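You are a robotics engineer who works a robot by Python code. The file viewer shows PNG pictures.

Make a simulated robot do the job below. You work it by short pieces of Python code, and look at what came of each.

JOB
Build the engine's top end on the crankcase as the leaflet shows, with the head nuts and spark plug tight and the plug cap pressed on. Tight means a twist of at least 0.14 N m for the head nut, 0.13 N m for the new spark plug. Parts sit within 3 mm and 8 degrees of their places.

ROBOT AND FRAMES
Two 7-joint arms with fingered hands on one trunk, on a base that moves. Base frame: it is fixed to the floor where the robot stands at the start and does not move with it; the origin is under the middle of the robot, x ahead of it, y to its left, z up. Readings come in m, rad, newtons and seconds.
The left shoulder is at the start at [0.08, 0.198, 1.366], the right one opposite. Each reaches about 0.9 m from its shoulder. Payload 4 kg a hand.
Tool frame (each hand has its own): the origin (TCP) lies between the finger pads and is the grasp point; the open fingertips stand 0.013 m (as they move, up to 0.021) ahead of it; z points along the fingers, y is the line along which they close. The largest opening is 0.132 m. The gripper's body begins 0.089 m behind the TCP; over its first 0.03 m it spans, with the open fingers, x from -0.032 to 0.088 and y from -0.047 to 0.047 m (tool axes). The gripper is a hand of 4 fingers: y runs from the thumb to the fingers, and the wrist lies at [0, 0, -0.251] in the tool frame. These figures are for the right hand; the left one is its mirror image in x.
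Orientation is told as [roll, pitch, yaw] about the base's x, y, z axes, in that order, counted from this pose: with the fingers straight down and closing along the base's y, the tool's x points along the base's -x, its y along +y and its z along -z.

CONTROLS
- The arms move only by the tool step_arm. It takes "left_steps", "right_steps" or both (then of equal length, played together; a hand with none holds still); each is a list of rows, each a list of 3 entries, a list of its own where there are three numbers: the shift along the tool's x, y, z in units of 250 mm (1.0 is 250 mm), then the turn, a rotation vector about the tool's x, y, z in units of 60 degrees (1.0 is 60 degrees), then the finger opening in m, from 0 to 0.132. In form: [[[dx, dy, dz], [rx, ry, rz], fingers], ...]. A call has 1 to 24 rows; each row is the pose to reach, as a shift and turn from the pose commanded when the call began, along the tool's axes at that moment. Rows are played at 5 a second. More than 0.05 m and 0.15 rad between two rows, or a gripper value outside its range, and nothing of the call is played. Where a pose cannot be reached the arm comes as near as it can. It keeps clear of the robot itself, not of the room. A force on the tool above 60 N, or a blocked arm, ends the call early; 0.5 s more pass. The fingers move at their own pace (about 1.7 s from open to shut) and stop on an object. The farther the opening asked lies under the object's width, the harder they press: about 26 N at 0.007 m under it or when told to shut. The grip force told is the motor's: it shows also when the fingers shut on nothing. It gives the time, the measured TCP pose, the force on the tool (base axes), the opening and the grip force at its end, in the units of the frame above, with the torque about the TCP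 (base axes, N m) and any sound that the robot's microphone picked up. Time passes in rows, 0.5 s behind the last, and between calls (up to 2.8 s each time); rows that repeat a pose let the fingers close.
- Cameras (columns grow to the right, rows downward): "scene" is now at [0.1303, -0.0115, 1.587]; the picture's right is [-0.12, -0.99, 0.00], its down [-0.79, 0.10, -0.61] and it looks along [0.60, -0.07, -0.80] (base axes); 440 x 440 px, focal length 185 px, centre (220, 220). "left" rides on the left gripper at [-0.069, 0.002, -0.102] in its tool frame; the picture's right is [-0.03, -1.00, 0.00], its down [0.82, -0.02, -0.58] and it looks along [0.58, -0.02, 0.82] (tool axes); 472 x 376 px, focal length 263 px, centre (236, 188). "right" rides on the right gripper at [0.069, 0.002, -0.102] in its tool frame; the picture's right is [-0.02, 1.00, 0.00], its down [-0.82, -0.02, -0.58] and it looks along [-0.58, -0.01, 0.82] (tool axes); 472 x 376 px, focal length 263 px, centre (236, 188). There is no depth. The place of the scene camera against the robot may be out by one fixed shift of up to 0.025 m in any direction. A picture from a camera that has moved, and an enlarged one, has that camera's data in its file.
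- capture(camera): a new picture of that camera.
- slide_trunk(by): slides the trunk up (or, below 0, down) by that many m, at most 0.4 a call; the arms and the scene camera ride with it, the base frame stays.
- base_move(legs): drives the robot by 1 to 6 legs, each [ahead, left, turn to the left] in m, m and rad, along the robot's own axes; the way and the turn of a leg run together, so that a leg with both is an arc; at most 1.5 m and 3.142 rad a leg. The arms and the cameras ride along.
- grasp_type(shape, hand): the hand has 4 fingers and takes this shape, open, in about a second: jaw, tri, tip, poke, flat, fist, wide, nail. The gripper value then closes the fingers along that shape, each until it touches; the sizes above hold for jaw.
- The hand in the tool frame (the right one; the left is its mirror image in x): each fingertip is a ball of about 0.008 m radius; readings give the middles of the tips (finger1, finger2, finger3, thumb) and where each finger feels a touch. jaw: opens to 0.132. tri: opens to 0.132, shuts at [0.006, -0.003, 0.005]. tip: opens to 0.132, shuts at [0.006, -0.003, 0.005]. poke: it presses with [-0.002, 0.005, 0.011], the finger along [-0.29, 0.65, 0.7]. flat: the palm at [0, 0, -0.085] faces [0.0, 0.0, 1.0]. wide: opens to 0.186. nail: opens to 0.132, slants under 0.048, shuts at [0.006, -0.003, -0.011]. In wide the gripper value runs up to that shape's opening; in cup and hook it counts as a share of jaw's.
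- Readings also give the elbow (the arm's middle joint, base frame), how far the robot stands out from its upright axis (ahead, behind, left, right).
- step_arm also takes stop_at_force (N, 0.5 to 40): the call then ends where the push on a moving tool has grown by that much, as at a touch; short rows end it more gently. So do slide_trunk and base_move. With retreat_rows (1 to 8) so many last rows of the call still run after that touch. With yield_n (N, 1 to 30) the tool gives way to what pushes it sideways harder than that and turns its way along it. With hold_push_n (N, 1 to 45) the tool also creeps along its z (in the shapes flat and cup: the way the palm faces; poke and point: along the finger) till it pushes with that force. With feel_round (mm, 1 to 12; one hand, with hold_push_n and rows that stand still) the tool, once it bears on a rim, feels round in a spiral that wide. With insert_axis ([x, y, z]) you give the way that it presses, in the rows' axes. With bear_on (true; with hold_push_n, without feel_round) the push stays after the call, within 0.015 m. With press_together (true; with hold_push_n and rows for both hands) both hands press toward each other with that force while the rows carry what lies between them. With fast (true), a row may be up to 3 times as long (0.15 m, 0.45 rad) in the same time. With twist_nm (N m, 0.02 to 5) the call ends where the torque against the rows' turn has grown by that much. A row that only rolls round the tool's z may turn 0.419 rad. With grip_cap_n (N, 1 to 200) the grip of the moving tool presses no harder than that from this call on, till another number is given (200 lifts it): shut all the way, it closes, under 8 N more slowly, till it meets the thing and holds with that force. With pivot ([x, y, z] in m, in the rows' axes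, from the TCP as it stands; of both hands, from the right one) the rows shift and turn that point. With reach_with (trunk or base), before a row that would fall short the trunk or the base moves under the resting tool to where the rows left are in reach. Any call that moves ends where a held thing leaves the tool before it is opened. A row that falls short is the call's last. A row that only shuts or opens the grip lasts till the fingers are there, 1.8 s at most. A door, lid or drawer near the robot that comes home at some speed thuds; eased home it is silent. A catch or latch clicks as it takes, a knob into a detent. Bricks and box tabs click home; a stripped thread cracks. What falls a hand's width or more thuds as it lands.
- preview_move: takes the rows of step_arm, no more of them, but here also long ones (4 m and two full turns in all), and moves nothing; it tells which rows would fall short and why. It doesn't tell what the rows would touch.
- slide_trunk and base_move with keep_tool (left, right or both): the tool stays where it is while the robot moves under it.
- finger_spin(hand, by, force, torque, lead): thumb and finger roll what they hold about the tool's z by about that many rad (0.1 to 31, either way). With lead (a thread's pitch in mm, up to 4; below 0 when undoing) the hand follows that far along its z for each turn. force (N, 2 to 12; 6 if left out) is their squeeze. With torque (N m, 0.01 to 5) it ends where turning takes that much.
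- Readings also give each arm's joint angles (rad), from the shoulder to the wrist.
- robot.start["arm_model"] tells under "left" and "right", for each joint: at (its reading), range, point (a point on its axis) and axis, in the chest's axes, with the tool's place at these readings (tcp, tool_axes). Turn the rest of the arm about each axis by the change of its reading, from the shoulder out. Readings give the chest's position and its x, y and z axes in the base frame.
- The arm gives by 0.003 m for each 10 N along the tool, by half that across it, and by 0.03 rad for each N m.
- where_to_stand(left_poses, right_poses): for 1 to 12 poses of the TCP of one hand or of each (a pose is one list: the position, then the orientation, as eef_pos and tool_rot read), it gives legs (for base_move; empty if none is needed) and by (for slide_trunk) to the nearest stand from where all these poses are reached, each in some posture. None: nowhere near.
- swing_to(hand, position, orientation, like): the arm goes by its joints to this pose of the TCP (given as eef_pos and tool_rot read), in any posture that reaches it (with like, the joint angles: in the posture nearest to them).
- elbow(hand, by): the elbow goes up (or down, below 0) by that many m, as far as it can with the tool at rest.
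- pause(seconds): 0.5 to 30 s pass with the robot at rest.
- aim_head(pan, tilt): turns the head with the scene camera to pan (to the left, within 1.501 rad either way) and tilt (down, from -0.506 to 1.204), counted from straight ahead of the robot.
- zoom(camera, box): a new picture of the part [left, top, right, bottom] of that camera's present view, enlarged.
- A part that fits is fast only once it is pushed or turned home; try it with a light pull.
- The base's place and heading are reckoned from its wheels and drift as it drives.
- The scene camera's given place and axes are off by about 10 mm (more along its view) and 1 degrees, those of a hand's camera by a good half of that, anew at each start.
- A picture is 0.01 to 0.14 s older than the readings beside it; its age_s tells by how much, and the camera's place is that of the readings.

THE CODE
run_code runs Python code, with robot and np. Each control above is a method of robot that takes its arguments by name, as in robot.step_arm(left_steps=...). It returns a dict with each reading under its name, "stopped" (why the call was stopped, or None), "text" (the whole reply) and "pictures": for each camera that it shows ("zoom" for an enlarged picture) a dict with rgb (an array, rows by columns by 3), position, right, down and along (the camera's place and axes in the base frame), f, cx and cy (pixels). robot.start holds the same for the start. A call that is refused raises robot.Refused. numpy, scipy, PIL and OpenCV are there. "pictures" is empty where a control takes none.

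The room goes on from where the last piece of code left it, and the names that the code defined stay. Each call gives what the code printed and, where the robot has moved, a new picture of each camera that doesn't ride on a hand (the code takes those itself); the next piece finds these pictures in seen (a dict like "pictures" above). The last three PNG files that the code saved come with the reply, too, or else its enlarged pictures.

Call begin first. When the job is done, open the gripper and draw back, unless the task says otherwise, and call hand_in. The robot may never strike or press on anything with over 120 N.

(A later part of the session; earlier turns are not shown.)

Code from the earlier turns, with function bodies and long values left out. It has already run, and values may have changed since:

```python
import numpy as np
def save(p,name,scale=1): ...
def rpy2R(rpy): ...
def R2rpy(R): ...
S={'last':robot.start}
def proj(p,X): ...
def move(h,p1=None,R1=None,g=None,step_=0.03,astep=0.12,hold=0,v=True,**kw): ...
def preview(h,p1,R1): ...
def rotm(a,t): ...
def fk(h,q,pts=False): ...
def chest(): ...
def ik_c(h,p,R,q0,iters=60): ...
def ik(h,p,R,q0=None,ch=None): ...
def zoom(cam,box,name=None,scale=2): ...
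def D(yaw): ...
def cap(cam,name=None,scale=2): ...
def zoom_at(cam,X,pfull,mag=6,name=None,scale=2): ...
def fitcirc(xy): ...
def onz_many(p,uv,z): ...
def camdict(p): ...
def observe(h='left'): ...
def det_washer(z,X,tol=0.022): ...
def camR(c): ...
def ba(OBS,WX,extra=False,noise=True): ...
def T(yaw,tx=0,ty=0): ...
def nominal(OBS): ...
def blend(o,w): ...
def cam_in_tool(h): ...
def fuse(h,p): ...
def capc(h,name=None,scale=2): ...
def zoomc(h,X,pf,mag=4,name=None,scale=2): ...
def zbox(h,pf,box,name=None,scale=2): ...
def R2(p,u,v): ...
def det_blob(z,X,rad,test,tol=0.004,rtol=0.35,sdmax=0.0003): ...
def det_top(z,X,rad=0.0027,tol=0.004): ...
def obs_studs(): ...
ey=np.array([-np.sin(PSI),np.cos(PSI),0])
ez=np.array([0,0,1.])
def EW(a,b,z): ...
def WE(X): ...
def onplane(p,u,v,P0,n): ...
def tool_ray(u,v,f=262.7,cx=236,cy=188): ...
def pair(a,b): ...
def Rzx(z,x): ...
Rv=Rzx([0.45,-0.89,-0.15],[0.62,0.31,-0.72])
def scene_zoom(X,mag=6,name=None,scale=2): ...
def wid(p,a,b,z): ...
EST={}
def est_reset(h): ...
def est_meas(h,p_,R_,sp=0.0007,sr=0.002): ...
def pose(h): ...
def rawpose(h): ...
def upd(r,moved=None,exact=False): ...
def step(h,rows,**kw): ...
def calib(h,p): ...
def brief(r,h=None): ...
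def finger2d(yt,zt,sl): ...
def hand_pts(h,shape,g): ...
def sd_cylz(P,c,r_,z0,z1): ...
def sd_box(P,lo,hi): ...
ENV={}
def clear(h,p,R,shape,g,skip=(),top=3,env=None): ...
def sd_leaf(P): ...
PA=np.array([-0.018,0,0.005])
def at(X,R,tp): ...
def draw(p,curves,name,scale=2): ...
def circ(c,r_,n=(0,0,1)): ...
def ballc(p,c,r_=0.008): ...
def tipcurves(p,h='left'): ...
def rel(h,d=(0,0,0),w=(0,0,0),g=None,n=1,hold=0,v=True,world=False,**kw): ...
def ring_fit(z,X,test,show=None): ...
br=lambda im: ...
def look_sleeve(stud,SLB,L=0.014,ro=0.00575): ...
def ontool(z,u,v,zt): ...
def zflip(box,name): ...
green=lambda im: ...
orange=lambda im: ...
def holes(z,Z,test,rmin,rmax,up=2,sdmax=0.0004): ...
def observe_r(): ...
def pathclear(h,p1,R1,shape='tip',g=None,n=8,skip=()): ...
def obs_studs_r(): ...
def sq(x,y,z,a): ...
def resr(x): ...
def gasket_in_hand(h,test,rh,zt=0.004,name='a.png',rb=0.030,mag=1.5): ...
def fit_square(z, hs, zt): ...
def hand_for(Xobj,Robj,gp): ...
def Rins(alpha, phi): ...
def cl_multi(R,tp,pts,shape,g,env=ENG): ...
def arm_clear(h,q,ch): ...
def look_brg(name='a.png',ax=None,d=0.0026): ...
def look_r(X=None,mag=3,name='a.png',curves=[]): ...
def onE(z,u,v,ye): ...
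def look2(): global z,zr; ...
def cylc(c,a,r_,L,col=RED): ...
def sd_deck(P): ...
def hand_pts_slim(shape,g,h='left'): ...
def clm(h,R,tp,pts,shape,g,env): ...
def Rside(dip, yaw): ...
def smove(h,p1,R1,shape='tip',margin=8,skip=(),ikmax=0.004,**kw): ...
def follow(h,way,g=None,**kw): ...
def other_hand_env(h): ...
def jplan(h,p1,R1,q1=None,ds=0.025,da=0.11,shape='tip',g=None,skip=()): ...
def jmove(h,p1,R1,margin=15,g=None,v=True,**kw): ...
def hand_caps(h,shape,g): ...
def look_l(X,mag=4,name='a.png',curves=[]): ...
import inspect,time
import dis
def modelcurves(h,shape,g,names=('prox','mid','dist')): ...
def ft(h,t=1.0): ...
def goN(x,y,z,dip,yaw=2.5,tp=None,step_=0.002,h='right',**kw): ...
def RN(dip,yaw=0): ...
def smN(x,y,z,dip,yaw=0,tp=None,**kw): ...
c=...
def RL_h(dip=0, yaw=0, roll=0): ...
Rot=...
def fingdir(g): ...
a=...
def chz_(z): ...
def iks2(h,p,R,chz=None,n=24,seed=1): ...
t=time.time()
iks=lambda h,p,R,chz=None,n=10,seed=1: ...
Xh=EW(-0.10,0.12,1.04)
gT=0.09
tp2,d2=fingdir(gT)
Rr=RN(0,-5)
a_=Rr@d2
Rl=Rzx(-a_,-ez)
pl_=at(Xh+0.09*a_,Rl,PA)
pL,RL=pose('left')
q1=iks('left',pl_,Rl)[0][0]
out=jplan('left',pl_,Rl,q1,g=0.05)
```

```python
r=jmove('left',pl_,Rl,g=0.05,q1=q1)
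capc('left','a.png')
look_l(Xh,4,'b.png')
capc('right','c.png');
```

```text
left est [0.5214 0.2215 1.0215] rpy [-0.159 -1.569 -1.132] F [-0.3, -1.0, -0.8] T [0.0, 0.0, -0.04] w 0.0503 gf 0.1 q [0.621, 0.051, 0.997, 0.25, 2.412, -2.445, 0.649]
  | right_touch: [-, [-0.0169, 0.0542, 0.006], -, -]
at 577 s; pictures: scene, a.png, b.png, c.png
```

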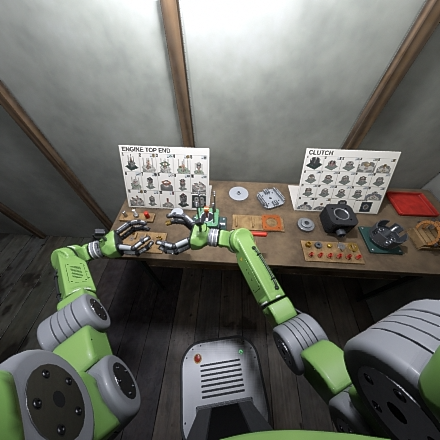

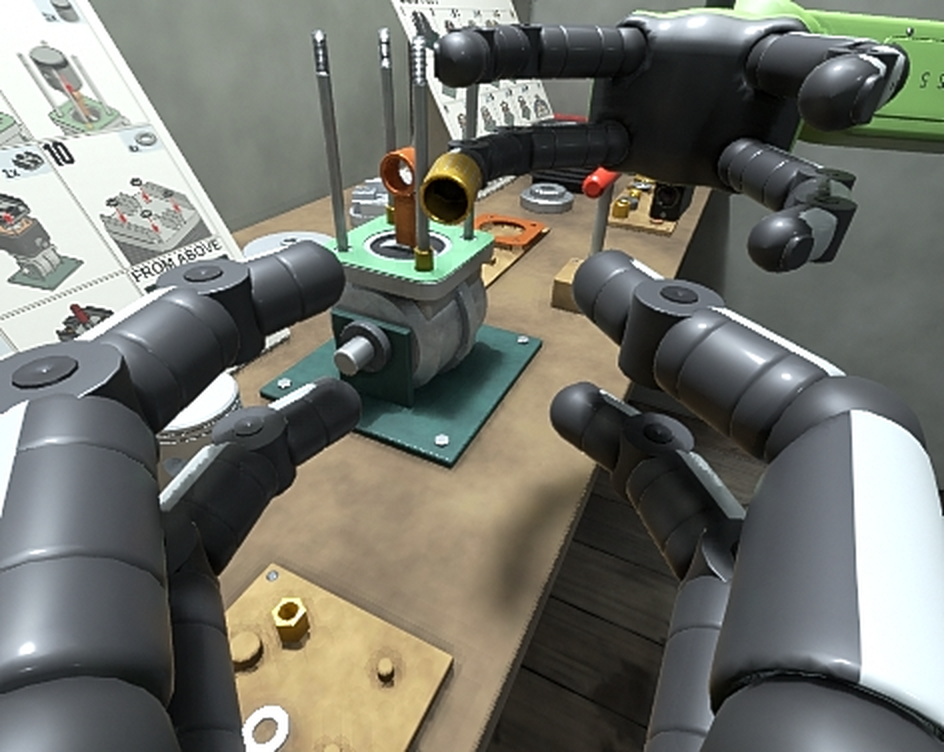

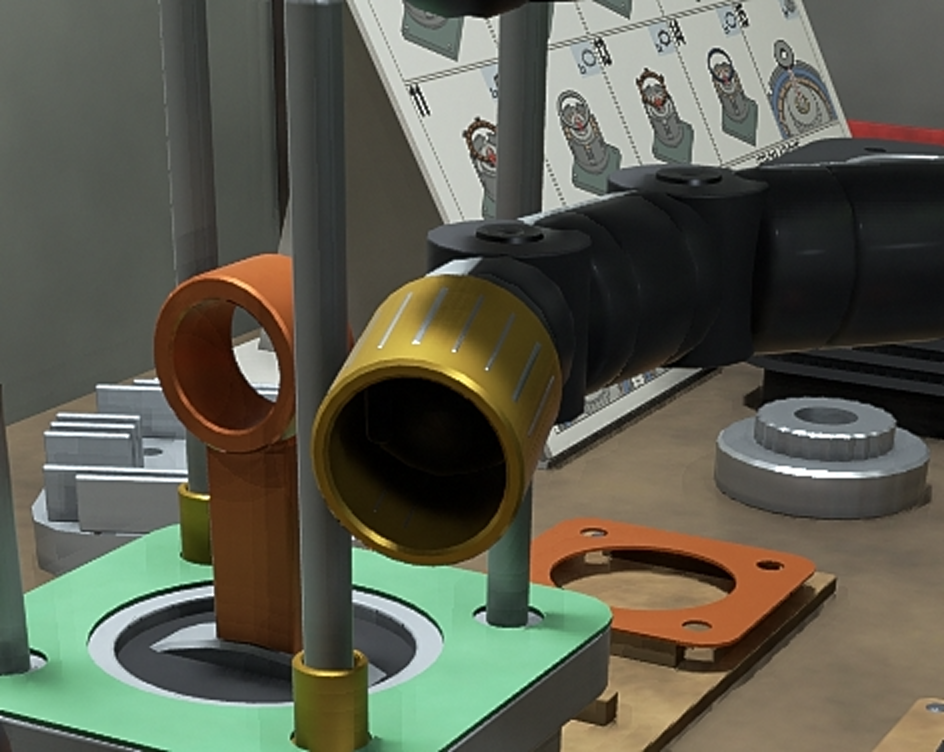

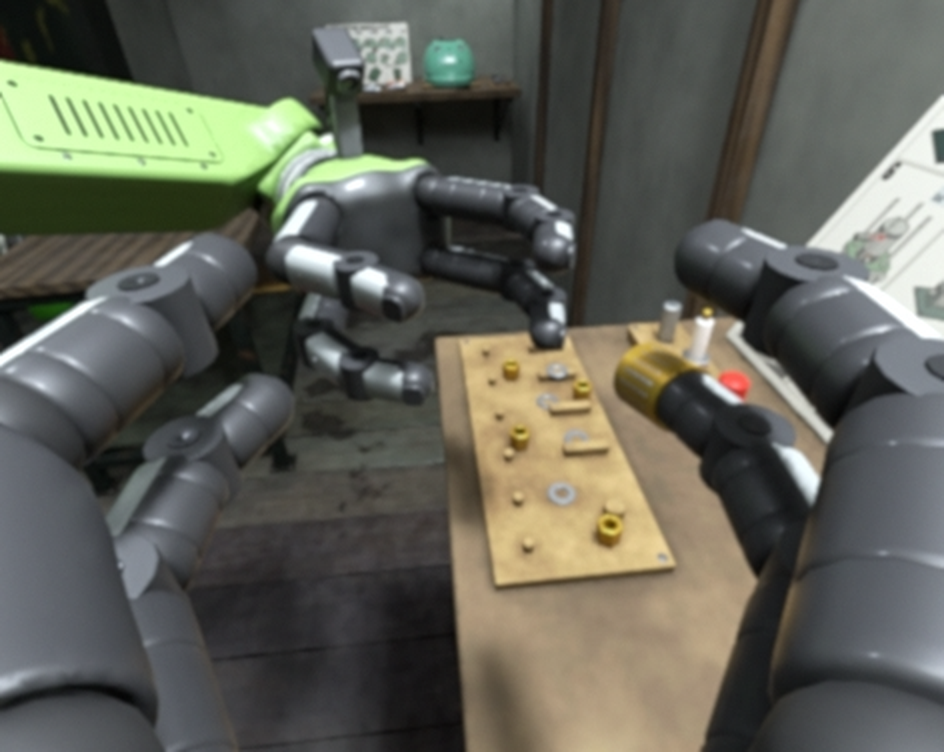

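```python
import cv2
from scipy import ndimage as ndi
def yellow(rgb):
    hsv=cv2.cvtColor(np.ascontiguousarray(rgb),cv2.COLOR_RGB2HSV).astype(int)
    return (hsv[...,0]>=17)&(hsv[...,0]<=32)&(hsv[...,1]>=165)&(hsv[...,2]>=35)
def zpic(h,X,mag=4):
    pf=capc(h); return zoomc(h,X,pf,mag)
def projN(p,P): return np.array([proj(p,x)[:2] for x in P])
def projv(p,P):
    d=np.asarray(P)-np.array(p['position']); z=d@np.array(p['along'])
    return np.stack([p['cx']+p['f']*(d@np.array(p['right']))/z,p['cy']+p['f']*(d@np.array(p['down']))/z],-1)
def blob_near(p,X,mask,rad):
    u=projv(p,X[None])[0]; dist=np.linalg.norm(X-np.array(p['position'])); rp=rad*p['f']/dist
    yy,xx=np.mgrid[:mask.shape[0],:mask.shape[1]]
    m=mask&((xx-u[0])**2+(yy-u[1])**2<rp*rp)
    m=ndi.binary_opening(m,iterations=1)
    lab,n=ndi.label(ndi.binary_dilation(m,iterations=3))
    if n==0: return None
    sz=ndi.sum(m,lab,range(1,n+1)); return m&(lab==1+np.argmax(sz))
TH=np.linspace(0,2*np.pi,32,endpoint=False); DIRS=np.stack([np.cos(TH),np.sin(TH)],1)
def cyl_pts(c,a,r_,L): 
    return np.vstack([circ(c+a*L/2,r_,a),circ(c-a*L/2,r_,a)])
def fit_cyl(views,c0,a0,r_=0.0094,L=0.018,wa=0.0,fixa=False):
    sup=[]
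    for p,m in views:
        yy,xx=np.nonzero(m); sup.append((np.stack([xx+0.5,yy+0.5],1)@DIRS.T).max(0)+0.5)
    e1=np.cross(a0,[0.3,0.5,0.8]); e1/=np.linalg.norm(e1); e2=np.cross(a0,e1)
    def un(x): 
        a=a0+(0 if fixa else x[3]*e1+x[4]*e2); return c0+x[:3]*0.01,a/np.linalg.norm(a)
    def f(x):
        c,a=un(x); out=[]
        for (p,m),s in zip(views,sup):
            sc=np.linalg.norm(c-np.array(p['position']))/p['f']*1000
            out.append(((projv(p,cyl_pts(c,a,r_,L))@DIRS.T).max(0)-s)*sc)
        return np.concatenate(out+[wa*x[3:5],0.01*x])
    import scipy.optimize as so
    o=so.least_squares(f,np.zeros(5),loss='soft_l1',f_scale=0.2)
    c,a=un(o.x); return c,a,np.round(np.abs(o.fun).mean(),2)
zl=zpic('left',Xh,4); zr=zpic('right',Xh+0.005*a_,3)
ml=blob_near(zl,Xh+0.007*a_,yellow(zl['rgb']),0.017); mr=blob_near(zr,Xh+0.007*a_,yellow(zr['rgb']),0.017)
cB,aB,e=fit_cyl([(zl,ml),(zr,mr)],Xh+0.007*a_,a_)
print(cB-Xh,(cB-Xh)@a_,aB,a_,np.degrees(np.arccos(aB@a_)),e)
draw(zl,cylc(cB,aB,0.0094,0.018),'a.png'); draw(zr,cylc(cB,aB,0.0094,0.018),'b.png')
save(np.hstack([ml,mr]).astype(np.uint8)[...,None].repeat(3,2)*255,'c.png') if False else None
```

```text
[ 0.0001  0.0089 -0.0019] 0.008507553465545372 [-0.102   0.9922 -0.0722] [-0.279   0.9603  0.    ] 11.120940126027861 0.67
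at 577 s; pictures: a.png, b.png
```

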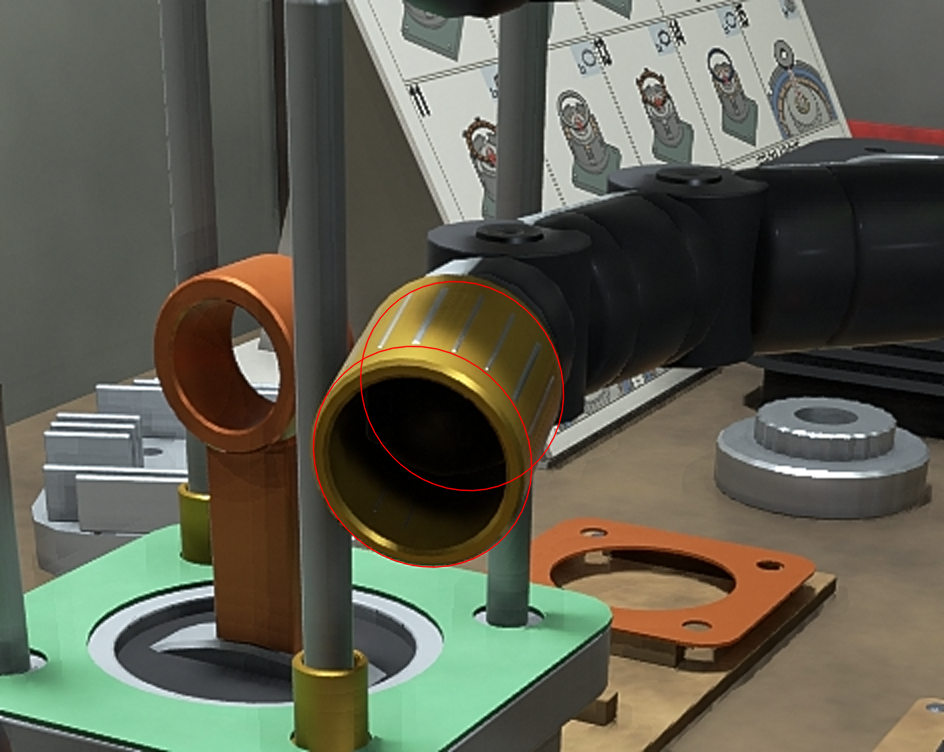

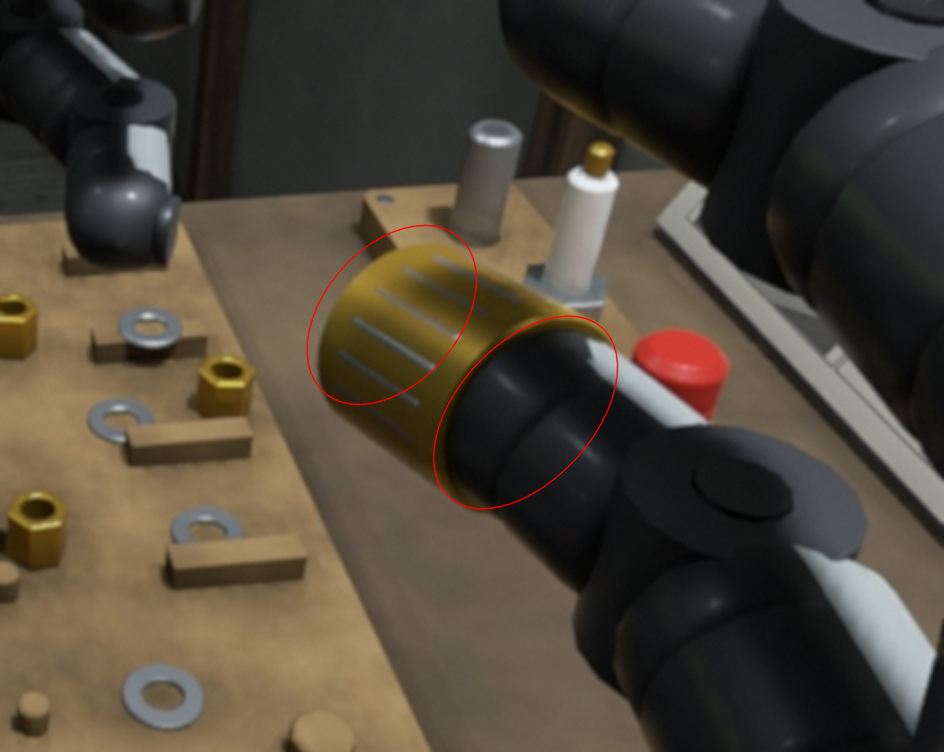

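```python
aH=np.array([-0.14,0.99,0]); aH/=np.linalg.norm(aH); Rl=Rzx(-aH,-ez)
cB=Xh+np.array([0.0,0.0083,-0.002])
r=move('left',at(cB+0.03*aH,Rl,PA),Rl,g=0.032,step_=0.02,astep=0.06,hold=0)
r=move('left',at(cB+0.0*aH,Rl,PA),Rl,step_=0.01,hold=1)
zl=zpic('left',cB,4); zr=zpic('right',cB,3)
ml=blob_near(zl,cB,yellow(zl['rgb']),0.017); mr=blob_near(zr,cB,yellow(zr['rgb']),0.017)
c1,a1,e=fit_cyl([(zl,ml)],cB,np.array([-0.12,0.98,-0.15])/np.linalg.norm([-0.12,0.98,-0.15]))
c2,a2,e2=fit_cyl([(zl,ml),(zr,mr)],c1,a1)
pL,RL=pose('left')
print(RL.T@(c1-pL),RL.T@a1,e); print(RL.T@(c2-pL),RL.T@a2,e2); print(S['last']['left_fingertips'])
draw(zl,cylc(c2,a2,0.0094,0.018),'a.png'); draw(zr,cylc(c2,a2,0.0094,0.018),'b.png')
```

```text
left est [0.5432 0.1741 1.0196] rpy [-1.925 -1.569  0.497] F [-0.1, -0.7, 0.3] T [-0.03, 0.01, 0.0] w 0.0331 gf 0.1 q [0.485, 0.206, 0.86, 0.211, 2.403, -2.431, 0.625]
  | right_touch: [-, [-0.0171, 0.0541, 0.0056], -, -]
left est [0.5475 0.1444 1.0195] rpy [-0.024 -1.57  -1.406] F [0.6, -0.2, 0.6] T [0.0, 0.0, 0.03] w 0.0331 gf 0.0 q [0.424, 0.127, 0.894, 0.309, 2.36, -2.332, 0.607]
  | right_touch: [-, [-0.0166, 0.0542, 0.0066], -, -]
[-0.0186  0.0004  0.0061] [ 0.1193  0.0713 -0.9903] 0.09
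[-0.0189  0.0003  0.0053] [ 0.1161  0.0773 -0.9902] 0.64
[[-0.0185, 0.0237, 0.0051], [0.0183, 0.0246, 0.005], [0.0186, -0.0243, 0.0052], [-0.0182, -0.0242, 0.0048]]
at 580 s; pictures: scene, a.png, b.png
```

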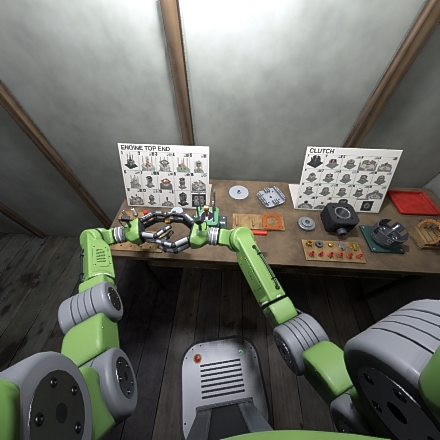

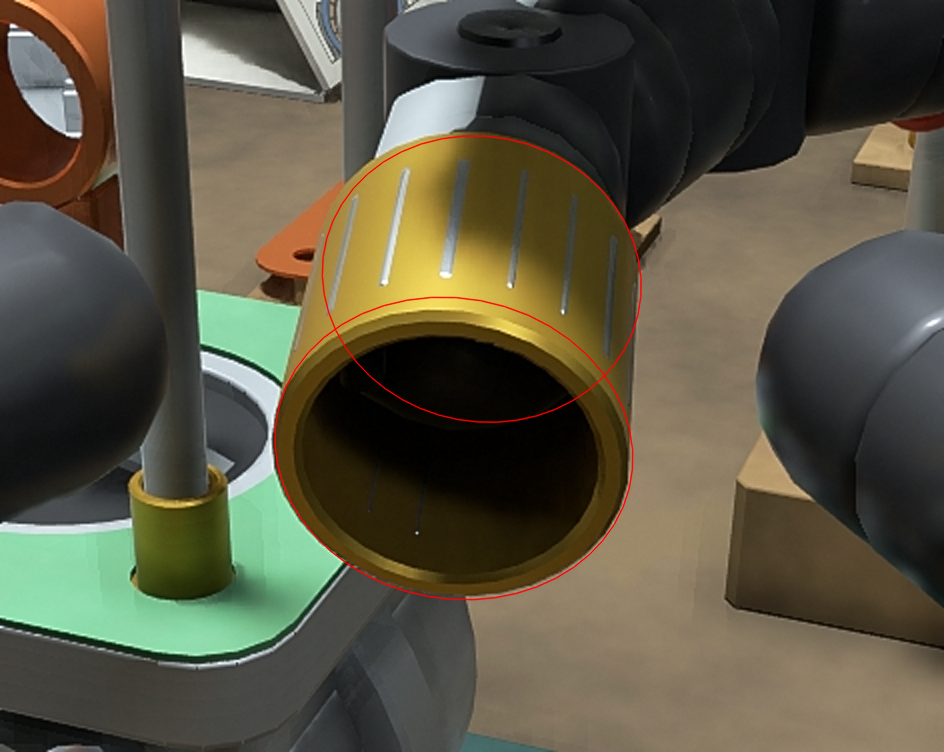

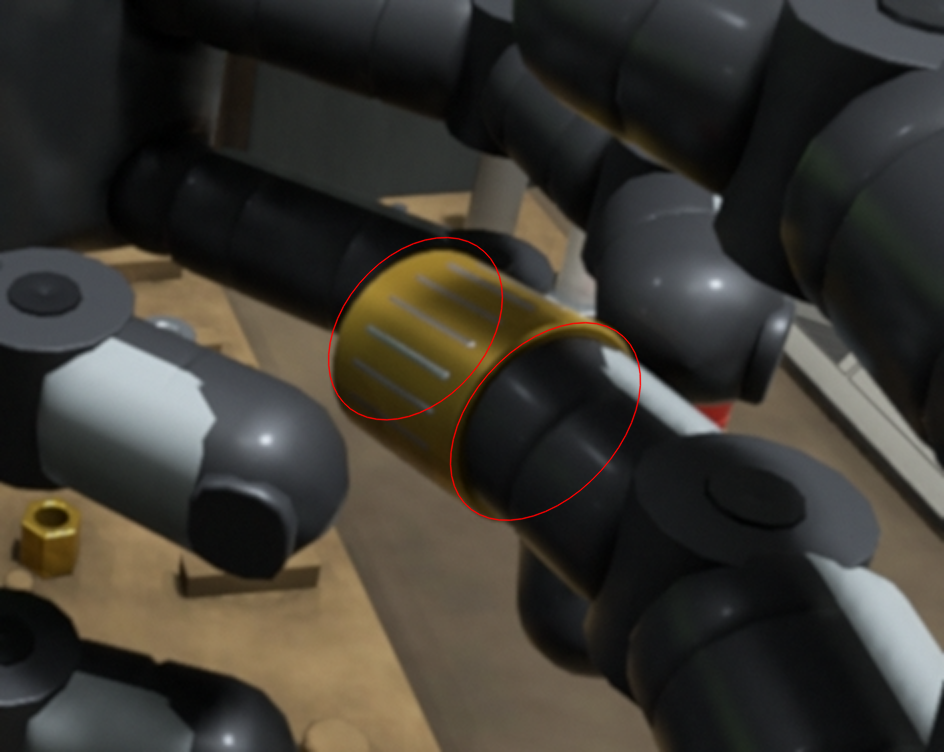

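```python
r=rel('left',d=(-0.0004,0.0003,0.001),g=0.022,n=2,hold=0)
r=rel('left',g=0.015,n=2,hold=2)
ft('left')
def brg_in(h,tp,a0=(0,0,-1.),mag=4,name='a.png'):
    p,R=pose(h); X=p+R@tp; z=zpic(h,X,mag); m=blob_near(z,X,yellow(z['rgb']),0.018)
    c,a,e=fit_cyl([(z,m)],X,R@np.array(a0)); draw(z,cylc(c,a,0.0094,0.018),name)
    print('centre in tool',np.round(R.T@(c-p),4),'axis',np.round(R.T@a,3),e); return c,a
brg_in('left',PA)
r=rel('right',d=-0.004*aH,world=True,n=2,hold=1)
ft('left'); brg_in('left',PA,name='b.png')
zr=zpic('right',cB,3); draw(zr,[],'c.png')
```

```text
left est [0.548  0.1433 1.0199] rpy [-0.081 -1.569 -1.347] F [-0.3, -0.1, -0.5] T [0.06, -0.01, 0.01] w 0.0213 gf 0.1 q [0.422, 0.133, 0.89, 0.307, 2.36, -2.33, 0.607]
  | right_touch: [-, [-0.0185, 0.0544, 0.005], -, -]
left est [0.5482 0.1433 1.0198] rpy [-0.073 -1.568 -1.355] F [0.3, 0.0, -0.6] T [-0.05, -0.03, 0.0] w 0.0149 gf 2.2 q [0.424, 0.129, 0.892, 0.309, 2.361, -2.33, 0.609]
  | left_mean force: [-0.44, 0.17, -0.11]
  | left_touch: [[-0.0172, 0.0085, 0.0048], -, -, [-0.0187, -0.0096, 0.0056]]
  | right_mean force: [0.12, 0.1, -0.25]
  | right_touch: [-, [-0.0165, 0.0494, 0.0029], -, -]
F [-0.58 -0.09  0.03] tau [-0.02, -0.02, -0.01] pos [-0.1013  0.1322  1.0196] rot [0.005, -1.566, -1.432] w 0.0164 gf 4.5
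  tips [[-0.0175, 0.0149, 0.0041], [0.0181, 0.0093, 0.0022], [0.0184, -0.0087, 0.0012], [-0.0179, -0.0157, 0.0048]] [('left_touch', [[-0.0184, 0.009, 0.0035], None, None, [-0.0192, -0.0097, 0.005]]), ('right_touch', [None, [-0.0161, 0.0504, 0.0037], None, None])]
centre in tool [-0.0176  0.0001  0.0065] axis [ 0.151  0.084 -0.985] 0.06
right est [0.4959 0.1369 1.0579] rpy [-0.023  1.568 -1.87 ] F [0.9, 0.8, 1.1] T [-0.01, -0.01, 0.05] w 0.0906 gf 0.0 q [-0.26, -0.422, 0.983, 1.068, 1.869, -1.218, 0.403]
  | left_touch: [[-0.0169, 0.0094, 0.0049], -, -, [-0.0192, -0.0099, 0.0058]]
  | right_touch: [-, [-0.0185, 0.0497, 0.0048], -, -]
F [-0.5  -0.25 -0.34] tau [-0.04, 0.01, -0.03] pos [-0.1011  0.1322  1.0197] rot [-0.085, -1.569, -1.339] w 0.0151 gf 1.5
  tips [[-0.0176, 0.0157, 0.0046], [0.0179, 0.0135, 0.0045], [0.0178, -0.0114, 0.0042], [-0.0179, -0.0157, 0.0048]] [('left_touch', [[-0.0187, 0.0096, 0.0044], None, None, [-0.0185, -0.0083, 0.0057]]), ('right_touch', [None, [-0.0179, 0.0516, 0.0067], None, None])]
centre in tool [-0.0175  0.0007  0.0069] axis [ 0.09   0.099 -0.991] 0.07
at 586 s; pictures: scene, a.png, b.png, c.png
```

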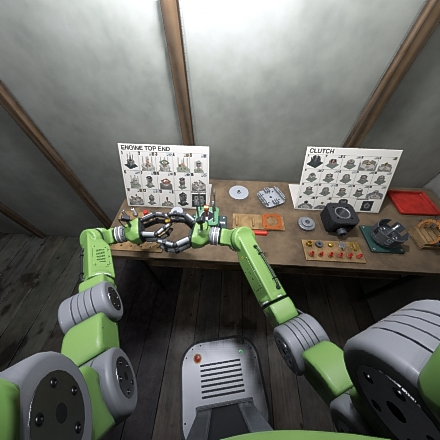

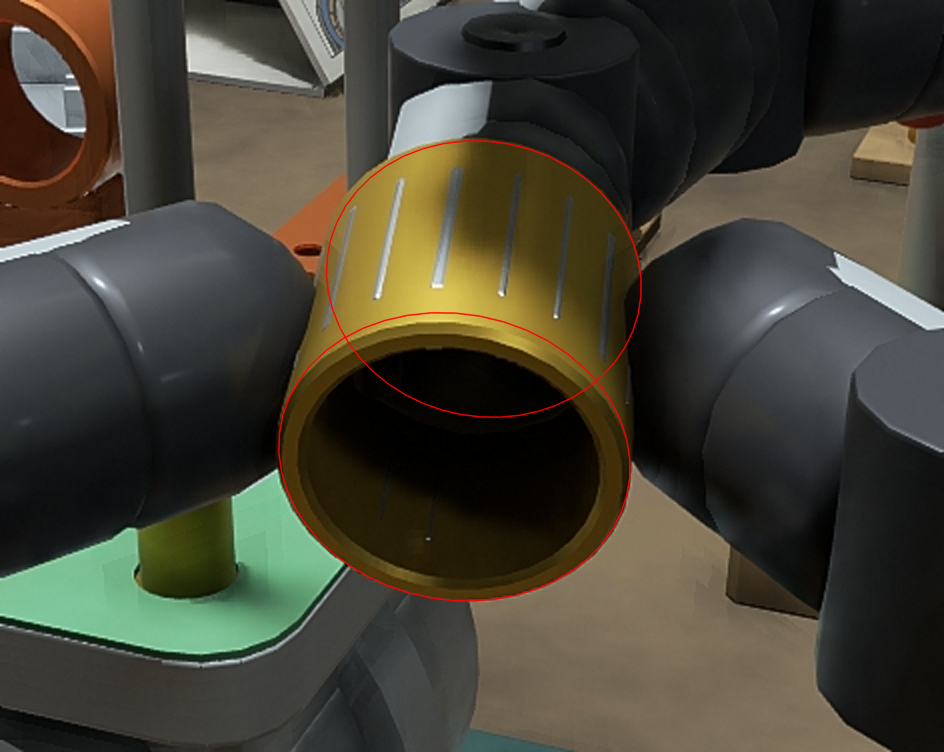

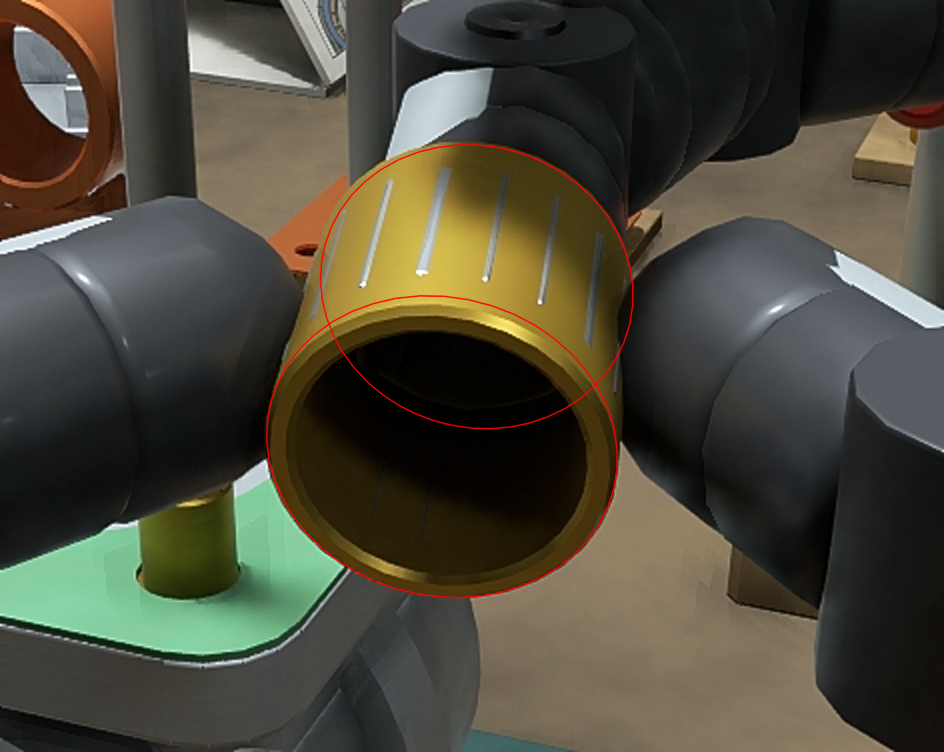

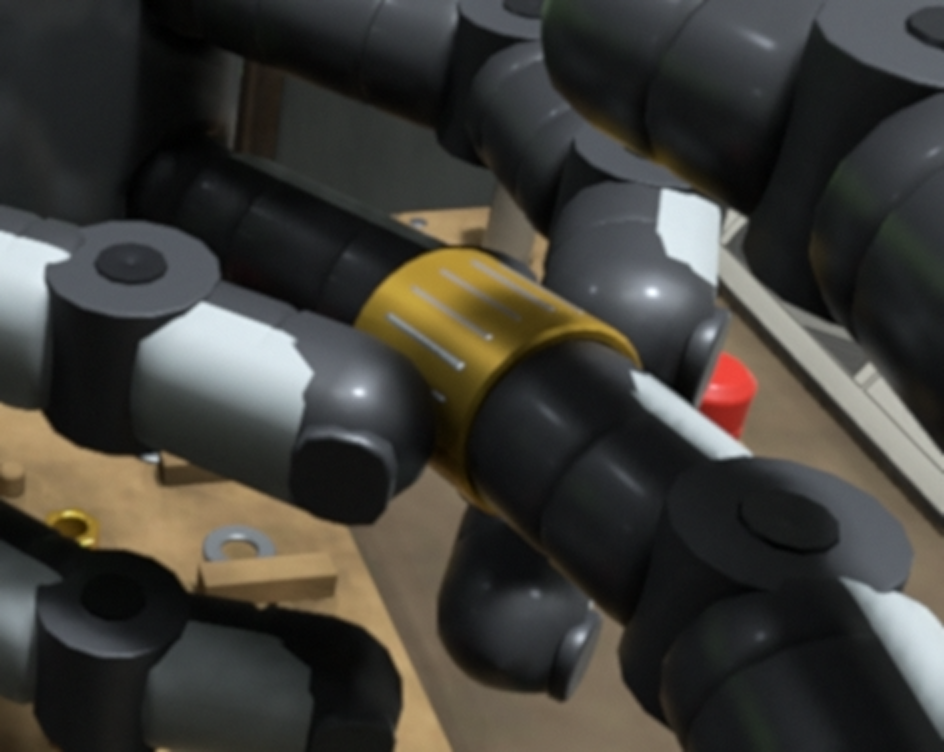

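```python
r=rel('right',d=-0.006*aH,world=True,n=3,hold=0)
r=rel('right',d=-0.03*aH,world=True,n=3,hold=1)
ft('left'); brg_in('left',PA,name='a.png')
zr=zpic('right',cB,4); draw(zr,[],'c.png')
```

```text
right est [0.4967 0.131  1.0574] rpy [-0.022  1.568 -1.869] F [0.2, 0.1, -0.4] T [0.01, 0.02, -0.01] w 0.0909 gf 0.2 q [-0.244, -0.428, 0.984, 1.073, 1.876, -1.236, 0.408]
  | left_touch: [[-0.0184, 0.0088, 0.0049], -, -, [-0.0186, -0.0093, 0.0061]]
right est [0.5009 0.1015 1.0574] rpy [-0.027  1.568 -1.874] F [0.2, 1.0, -0.2] T [0.04, -0.01, -0.04] w 0.0909 gf 0.0 q [-0.161, -0.435, 0.984, 1.079, 1.918, -1.339, 0.44]
  | left_touch: [[-0.0171, 0.0083, 0.0049], -, -, [-0.0195, -0.0098, 0.0062]]
F [ 0.09 -0.02 -0.19] tau [-0.01, 0.02, 0.04] pos [-0.1011  0.1321  1.0196] rot [-0.168, -1.569, -1.259] w 0.0137 gf 0.8
  tips [[-0.0171, 0.0156, 0.0069], [0.0183, 0.0137, 0.0054], [0.0185, -0.0138, 0.0052], [-0.0181, -0.0158, 0.0063]] [('left_touch', [[-0.0173, 0.0091, 0.0047], None, None, [-0.0195, -0.0096, 0.0064]])]
centre in tool [-0.0176  0.0007  0.0076] axis [ 0.094  0.089 -0.992] 0.07
at 589 s; pictures: scene, a.png, c.png
```

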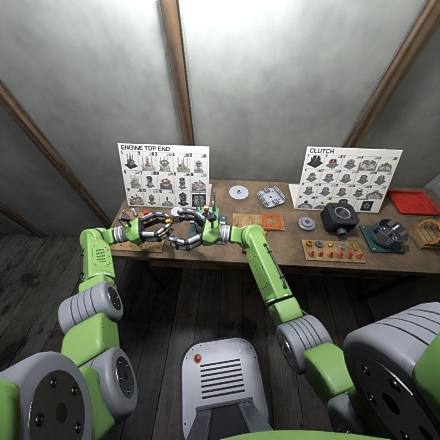

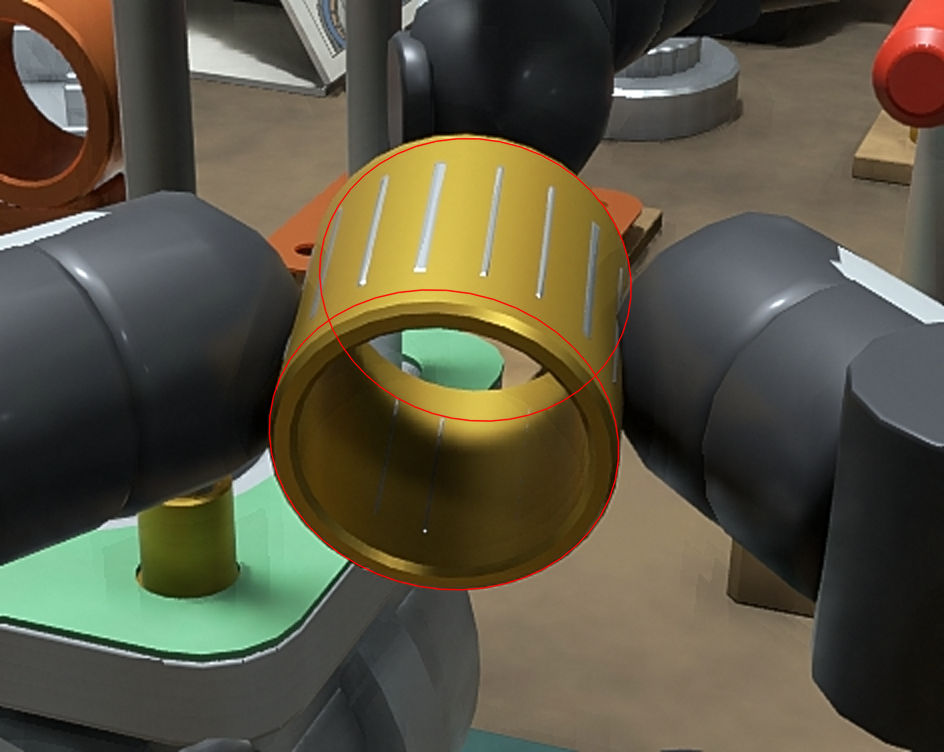

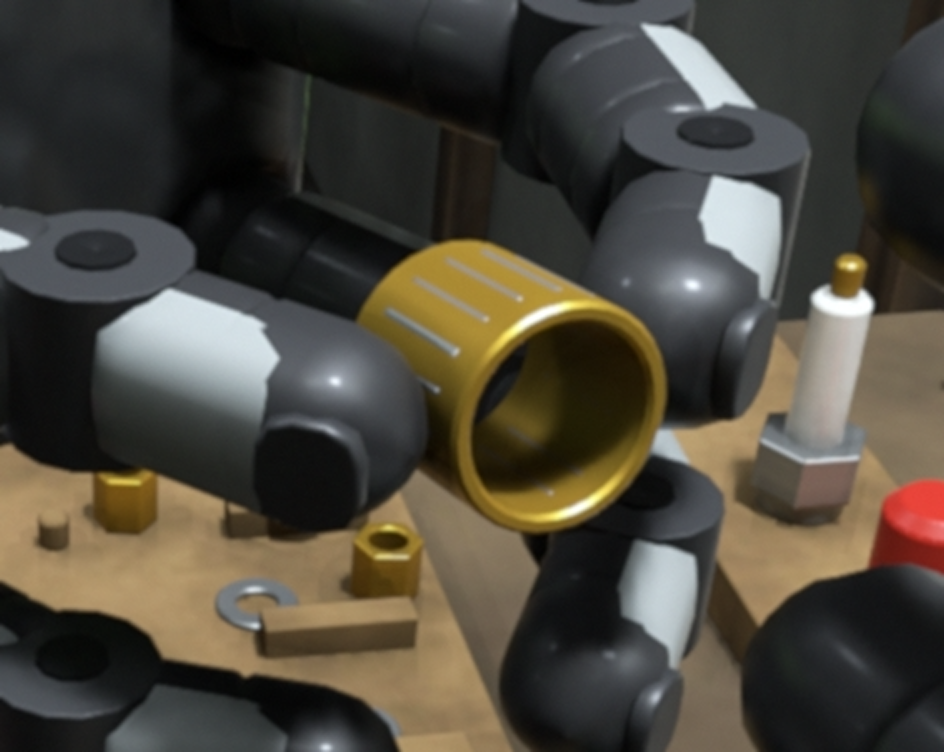

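```python
pR,RR=pose('right')
r=smove('right',EW(-0.17,-0.04,1.10),RN(10,-10),shape='nail',g=0.05,margin=20)
XU=EW(-0.10,0.112,0.859)
tpb=np.array([-0.0176,0.0007,0.0076])
Rv=RL_h(90-5.0,0)
print('bearing up axis',Rv@np.array([0.094,0.089,-0.992]))
for X,R in [(EW(-0.10,0.125,1.0),RL_h(35,12)),(EW(-0.10,0.115,0.93),RL_h(70,3)),(XU+[0,0,0.02],Rv),(XU,Rv)]:
    p=at(X,R,tpb); print(iks('left',p,R)[:1],clear('left',p,R,'tip',0.03,top=3))
```

```text
right est [0.4621 0.0135 1.0874] rpy [-0.042  1.439 -1.961] F [0.0, 0.6, 0.3] T [-0.02, -0.01, -0.02] w 0.0465 gf 3.3 q [0.082, -0.733, 1.169, 1.368, 1.854, -1.606, 0.756]
STOPPED: stopped in row 5 (right hand): the arm was blocked (arm near the robot's body); the commanded pose is now the measured one
  | left_touch: [[-0.0185, 0.0089, 0.0047], -, -, [-0.0186, -0.0092, 0.0058]]
  | stops so far: 1
  | stopped in row 5 (right hand): the arm was blocked (arm near the robot's body); the commanded pose is now the measured one
right est [0.4621 0.0135 1.0874] rpy [-0.042  1.439 -1.961] F [0.0, 0.6, 0.3] T [-0.02, -0.01, -0.02] w 0.0465 gf 3.3 q [0.082, -0.733, 1.169, 1.368, 1.854, -1.606, 0.756]
STOPPED: stopped in row 5 (right hand): the arm was blocked (arm near the robot's body); the commanded pose is now the measured one
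  | left_touch: [[-0.0185, 0.0089, 0.0047], -, -, [-0.0186, -0.0092, 0.0058]]
  | stops so far: 1
  | stopped in row 5 (right hand): the arm was blocked (arm near the robot's body); the commanded pose is now the measured one
Traceback (most recent call last):
  File "code142", line 2, in <module>
    r=smove('right',EW(-0.17,-0.04,1.10),RN(10,-10),shape='nail',g=0.05,margin=20)
  File "code99", line 7, in smove
    brief(r,h);raise RuntimeError('fell short or stopped')
               ^^^^^^^^^^^^^^^^^^^^^^^^^^^^^^^^^^^^^^^^^^^
RuntimeError: fell short or stopped
at 591 s; pictures: scene
```

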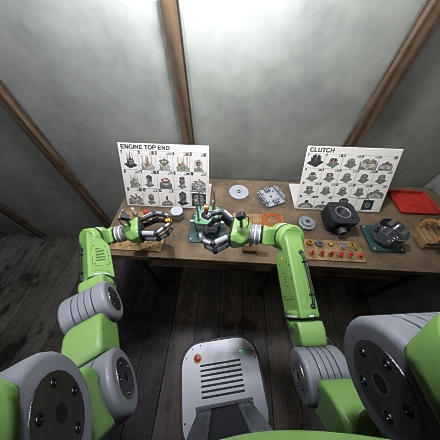

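```python
r=smove('right',EW(-0.11,-0.05,1.15),RN(10,0),shape='nail',g=0.05,margin=20)
XU=EW(-0.10,0.112,0.859)
tpb=np.array([-0.0176,0.0007,0.0076])
Rv=RL_h(90-5.0,0)
print('bearing up axis',Rv@np.array([0.094,0.089,-0.992]), RL_h(95,0)@np.array([0.094,0.089,-0.992]))
for X,R in [(EW(-0.10,0.125,1.0),RL_h(35,12)),(EW(-0.10,0.115,0.93),RL_h(70,3)),(XU+[0,0,0.02],Rv),(XU,Rv)]:
    p=at(X,R,tpb); print(iks('left',p,R)[:1],clear('left',p,R,'tip',0.03,top=3))
```

```text
right est [ 0.507  -0.0336  1.1507] rpy [-0.008  1.397 -1.769] F [-0.3, -0.1, -0.1] T [-0.02, 0.01, 0.02] w 0.0497 gf 0.1 q [0.208, -0.387, 1.265, 1.079, 2.091, -2.025, 1.054]
  | left_touch: [[-0.0179, 0.0093, 0.0048], -, -, [-0.0194, -0.009, 0.0057]]
  | stops so far: 1
bearing up axis [0.1214 0.1601 0.98  ] [-0.1214 -0.1601  0.98  ]
[(array([ 0.33,  0.08,  1.1 ,  0.45,  1.84, -2.37,  0.76]), (212, 'n2', 3))] [(91.9, 'deck', 'dist'), (99.1, 'crank', 'dist'), (99.2, 'studFL', 'dist')]
[(array([ 0.07,  0.04,  1.08,  0.65,  1.21, -2.32,  0.73]), (164, 'studFL', 3))] [(56.1, 'crank', 'mid'), (62.3, 'table', 'dist'), (66.0, 'n1', 'dist')]
[(array([-0.07,  0.04,  0.96,  0.74,  0.85, -2.17,  0.66]), (95, 'studFL', 3))] [(20.5, 'table', 'dist'), (37.5, 'crank', 'prox'), (39.5, 'board', 'dist')]
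[(array([-0.07,  0.05,  0.91,  0.74,  0.81, -2.11,  0.62]), (88, 'studFL', 3))] [(0.5, 'table', 'dist'), (34.3, 'board', 'dist'), (36.7, 'crank', 'prox')]
at 593 s; pictures: scene
```

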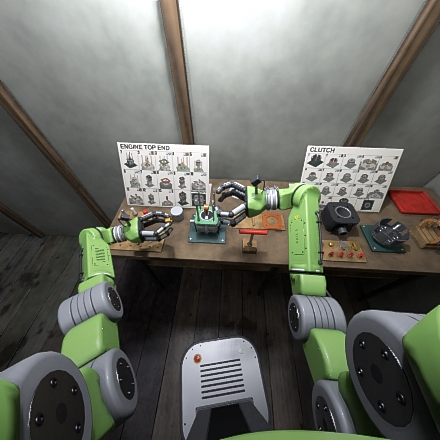

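```python
R0=Rzx(-ez,ey); aa=np.array([0.094,0.045,-0.994]); aa/=np.linalg.norm(aa)
v=np.cross(R0@aa,ez); Rv=Rot.from_rotvec(v).as_matrix()@R0
print(Rv@np.array([0.094,0.089,-0.992]))
print(clear('left',at(XU,Rv,tpb),Rv,'tip',0.03,top=4))
for X,R in [(EW(-0.10,0.125,1.0),RL_h(35,12)),(EW(-0.10,0.115,0.93),RL_h(70,3)),(XU+[0,0,0.015],Rv)]:
    r=smove('left',at(X,R,tpb),R,astep=0.08,step_=0.02)
c,a=brg_in('left',PA,name='a.png'); print(WE(c),a)
r=rel('left',d=(0,0,-0.017),world=True,n=12,stop_at_force=1.5)
ft('left'); c,a=brg_in('left',PA,name='b.png'); print(WE(c),a)
```

```text
[ 0.0434 -0.0081  0.9994]
[(2.5, 'table', 'dist'), (29.7, 'crank', 'prox'), (35.3, 'board', 'dist'), (40.3, 'deck', 'cam')]
left est [0.5479 0.1525 0.9899] rpy [ 0.004 -0.957 -1.551] F [-0.5, -0.4, 0.0] T [0.05, 0.01, 0.02] w 0.0137 gf 0.2 q [0.335, 0.065, 1.107, 0.475, 1.845, -2.377, 0.768]
  | left_touch: [[-0.018, 0.0092, 0.0047], -, -, [-0.0197, -0.009, 0.006]]
  | stops so far: 1
left est [0.516  0.1224 0.9742] rpy [-1.083 -0.028 -0.558] F [0.3, 0.7, 0.1] T [-0.01, 0.01, 0.02] w 0.0136 gf 1.1 q [0.208, 0.644, 0.663, 0.014, 2.094, -2.838, 2.173]
  | left_touch: [[-0.0179, 0.0084, 0.0049], -, -, [-0.0188, -0.0093, 0.006]]
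  | left hand out of reach, approached as far as the arm can: row 18 (row 18: joint 4, 6 at its end (1 is at the shoulder); short by 0.003 m and 0.087 rad)
  | stops so far: 1
left est [0.516  0.1224 0.9742] rpy [-1.083 -0.028 -0.558] F [0.3, 0.7, 0.1] T [-0.01, 0.01, 0.02] w 0.0136 gf 1.1 q [0.208, 0.644, 0.663, 0.014, 2.094, -2.838, 2.173]
  | left_touch: [[-0.0179, 0.0084, 0.0049], -, -, [-0.0188, -0.0093, 0.006]]
  | left hand out of reach, approached as far as the arm can: row 18 (row 18: joint 4, 6 at its end (1 is at the shoulder); short by 0.003 m and 0.087 rad)
  | stops so far: 1
Traceback (most recent call last):
  File "code144", line 6, in <module>
    r=smove('left',at(X,R,tpb),R,astep=0.08,step_=0.02)
  File "code99", line 7, in smove
    brief(r,h);raise RuntimeError('fell short or stopped')
               ^^^^^^^^^^^^^^^^^^^^^^^^^^^^^^^^^^^^^^^^^^^
RuntimeError: fell short or stopped
at 600 s; pictures: scene
```

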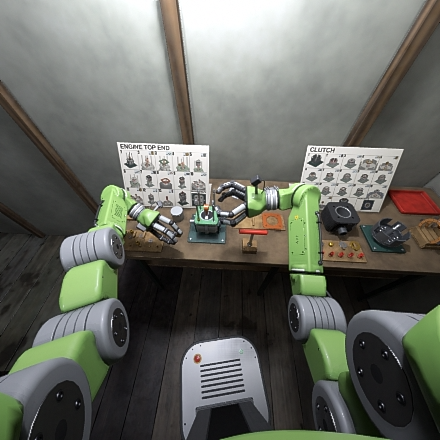

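```python
import types,builtins
def gnames(code):
    out=set()
    for ins in dis.get_instructions(code):
        if ins.opname in('LOAD_GLOBAL','LOAD_NAME'): out.add(ins.argval)
    for c_ in code.co_consts:
        if isinstance(c_,types.CodeType): out|=gnames(c_)
    return out
use={}
for k_,v_ in list(globals().items()):
    if isinstance(v_,types.FunctionType) and v_.__code__.co_filename.startswith('code'):
        for n_ in gnames(v_.__code__):
            if n_ in globals() and not callable(globals()[n_]) and not isinstance(globals()[n_],types.ModuleType): use.setdefault(n_,[]).append(k_)
for k_,v_ in ENV.items():
    for n_ in gnames(v_.__code__):
        if n_ in globals() and not callable(globals()[n_]) and not isinstance(globals()[n_],types.ModuleType): use.setdefault(n_,[]).append('ENV'+k_)
for n_,l_ in use.items(): print(n_,l_[:8])
dis.dis(rpy2R)
```

```text
R0 ['rpy2R', 'R2rpy']
S ['upd', 'chest', 'ik', 'est_reset', 'rawpose', 'tipcurves', 'pathclear', 'jplan']
EST ['upd', 'pose', 'brief', 'step', 'calib', 'est_reset', 'est_meas', 'rel']
G ['mkrows', 'step', 'rel', 'pathclear', 'follow', 'other_hand_env', 'jplan']
robot ['step', 'preview', 'zoom', 'cap', 'ft']
AM ['fk', 'ik_c']
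OBS ['observe']
WX ['observe']
tn ['blend']
Rn_ ['blend']
CAL ['cam_in_tool', 'fuse', 'calib']
ST ['obs_studs', 'look_sleeve', 'obs_studs_r', 'ENVslBR', 'ENVslFL']
SOBS ['obs_studs']
ez ['EW', 'WE', 'Rins', 'Rside', 'RL_h']
ey ['EW', 'WE', 'Rins', 'onE', 'Rside', 'RL_h', 'ENVpeg0', 'ENVpeg1']
C ['EW', 'WE']
ex ['EW', 'WE', 'Rins', 'Rside', 'RL_h']
tC ['tool_ray']
RC ['tool_ray']
INN ['est_meas']
_HC ['hand_pts']
ENV ['clear', 'arm_clear', 'jplan', 'f']
ZTAB ['sd_leaf', 'ENVtable', 'ENVpiston', 'ENVleaflet']
CY ['tipcurves']
GRN ['look_sleeve', 'look_brg']
RED ['look_sleeve', 'gasket_in_hand', 'look_brg']
OBR ['observe_r']
GX ['observe_r']
OBS_R2 ['obs_studs_r']
OS ['resr']
OA ['resr']
STX ['resr']
PB ['look_brg', 'look2']
ZE ['look_r', 'look2', 'ENVeye', 'ENVshank']
ZD ['sd_deck', 'ENVstudFL', 'ENVstudBL', 'ENVstudBR', 'ENVstudFR', 'ENVdeck', 'ENVslBR', 'ENVslFL']
tpN ['goN', 'smN']
DIRS ['fit_cyl']
ZT ['ENVstudFL', 'ENVstudBL', 'ENVstudBR', 'ENVstudFR']
ZB ['ENVboard', 'ENVn1', 'ENVn2', 'ENVn3', 'ENVn4', 'ENVbigpeg', 'ENVpeg0', 'ENVpeg1']
PT ['ENVn1', 'ENVn2', 'ENVn3', 'ENVn4', 'ENVbigpeg', 'ENVpeg0', 'ENVpeg1', 'ENVpeg2']
  6           RESUME                   0
              LOAD_GLOBAL              0 (Rot)
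              LOAD_ATTR                2 (from_euler)
              PUSH_NULL
              LOAD_CONST               1 ('xyz')
              LOAD_FAST                0 (rpy)
              CALL                     2
              LOAD_ATTR                5 (as_matrix + NULL|self)
              CALL                     0
              LOAD_GLOBAL              6 (R0)
              BINARY_OP                4 (@)
              RETURN_VALUE
at 600 s; pictures: none, as the robot has not moved
```

```python
R0=np.diag([-1.,1,-1])
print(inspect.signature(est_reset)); 
r=robot.pause(seconds=0.5); upd(r,'both')
for h_ in ['left','right']:
    try: est_reset(h_)
    except Exception as e_: print(e_)
    p,R=pose(h_); print(h_,p,R2rpy(R),r[h_+'_eef_pos'],r[h_+'_tool_rot'])
print(EST)
PROT=['R0','S','EST','G','AM','C','ex','ey','ez','ST','ENV','ENS','PT','ZD','ZT','ZE','ZB','ZTAB','PA','PB','tpN','DIRS','CAL','tC','RC','tn','Rn_','CY','RED','GRN']
c,a=brg_in('left',PA,name='a.png'); print(WE(c),a)
scene_zoom(EW(-0.05,0.1,0.97),3,'b.png');
```

```text
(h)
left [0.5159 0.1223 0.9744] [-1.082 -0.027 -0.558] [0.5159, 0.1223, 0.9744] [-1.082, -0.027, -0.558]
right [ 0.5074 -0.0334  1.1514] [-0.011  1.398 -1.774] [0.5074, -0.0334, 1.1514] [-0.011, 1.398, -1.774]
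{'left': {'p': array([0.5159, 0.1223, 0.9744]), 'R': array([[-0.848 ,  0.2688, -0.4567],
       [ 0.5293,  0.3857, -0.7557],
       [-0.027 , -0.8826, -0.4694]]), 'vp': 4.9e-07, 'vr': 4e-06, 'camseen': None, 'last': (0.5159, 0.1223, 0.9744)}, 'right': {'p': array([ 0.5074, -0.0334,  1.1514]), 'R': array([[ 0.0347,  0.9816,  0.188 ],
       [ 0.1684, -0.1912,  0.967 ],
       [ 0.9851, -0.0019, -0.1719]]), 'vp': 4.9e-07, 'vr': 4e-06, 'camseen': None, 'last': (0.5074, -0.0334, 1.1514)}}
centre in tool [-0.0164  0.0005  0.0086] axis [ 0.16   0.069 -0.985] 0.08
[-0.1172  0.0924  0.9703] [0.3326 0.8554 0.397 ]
at 600 s; pictures: scene, a.png, b.png
```

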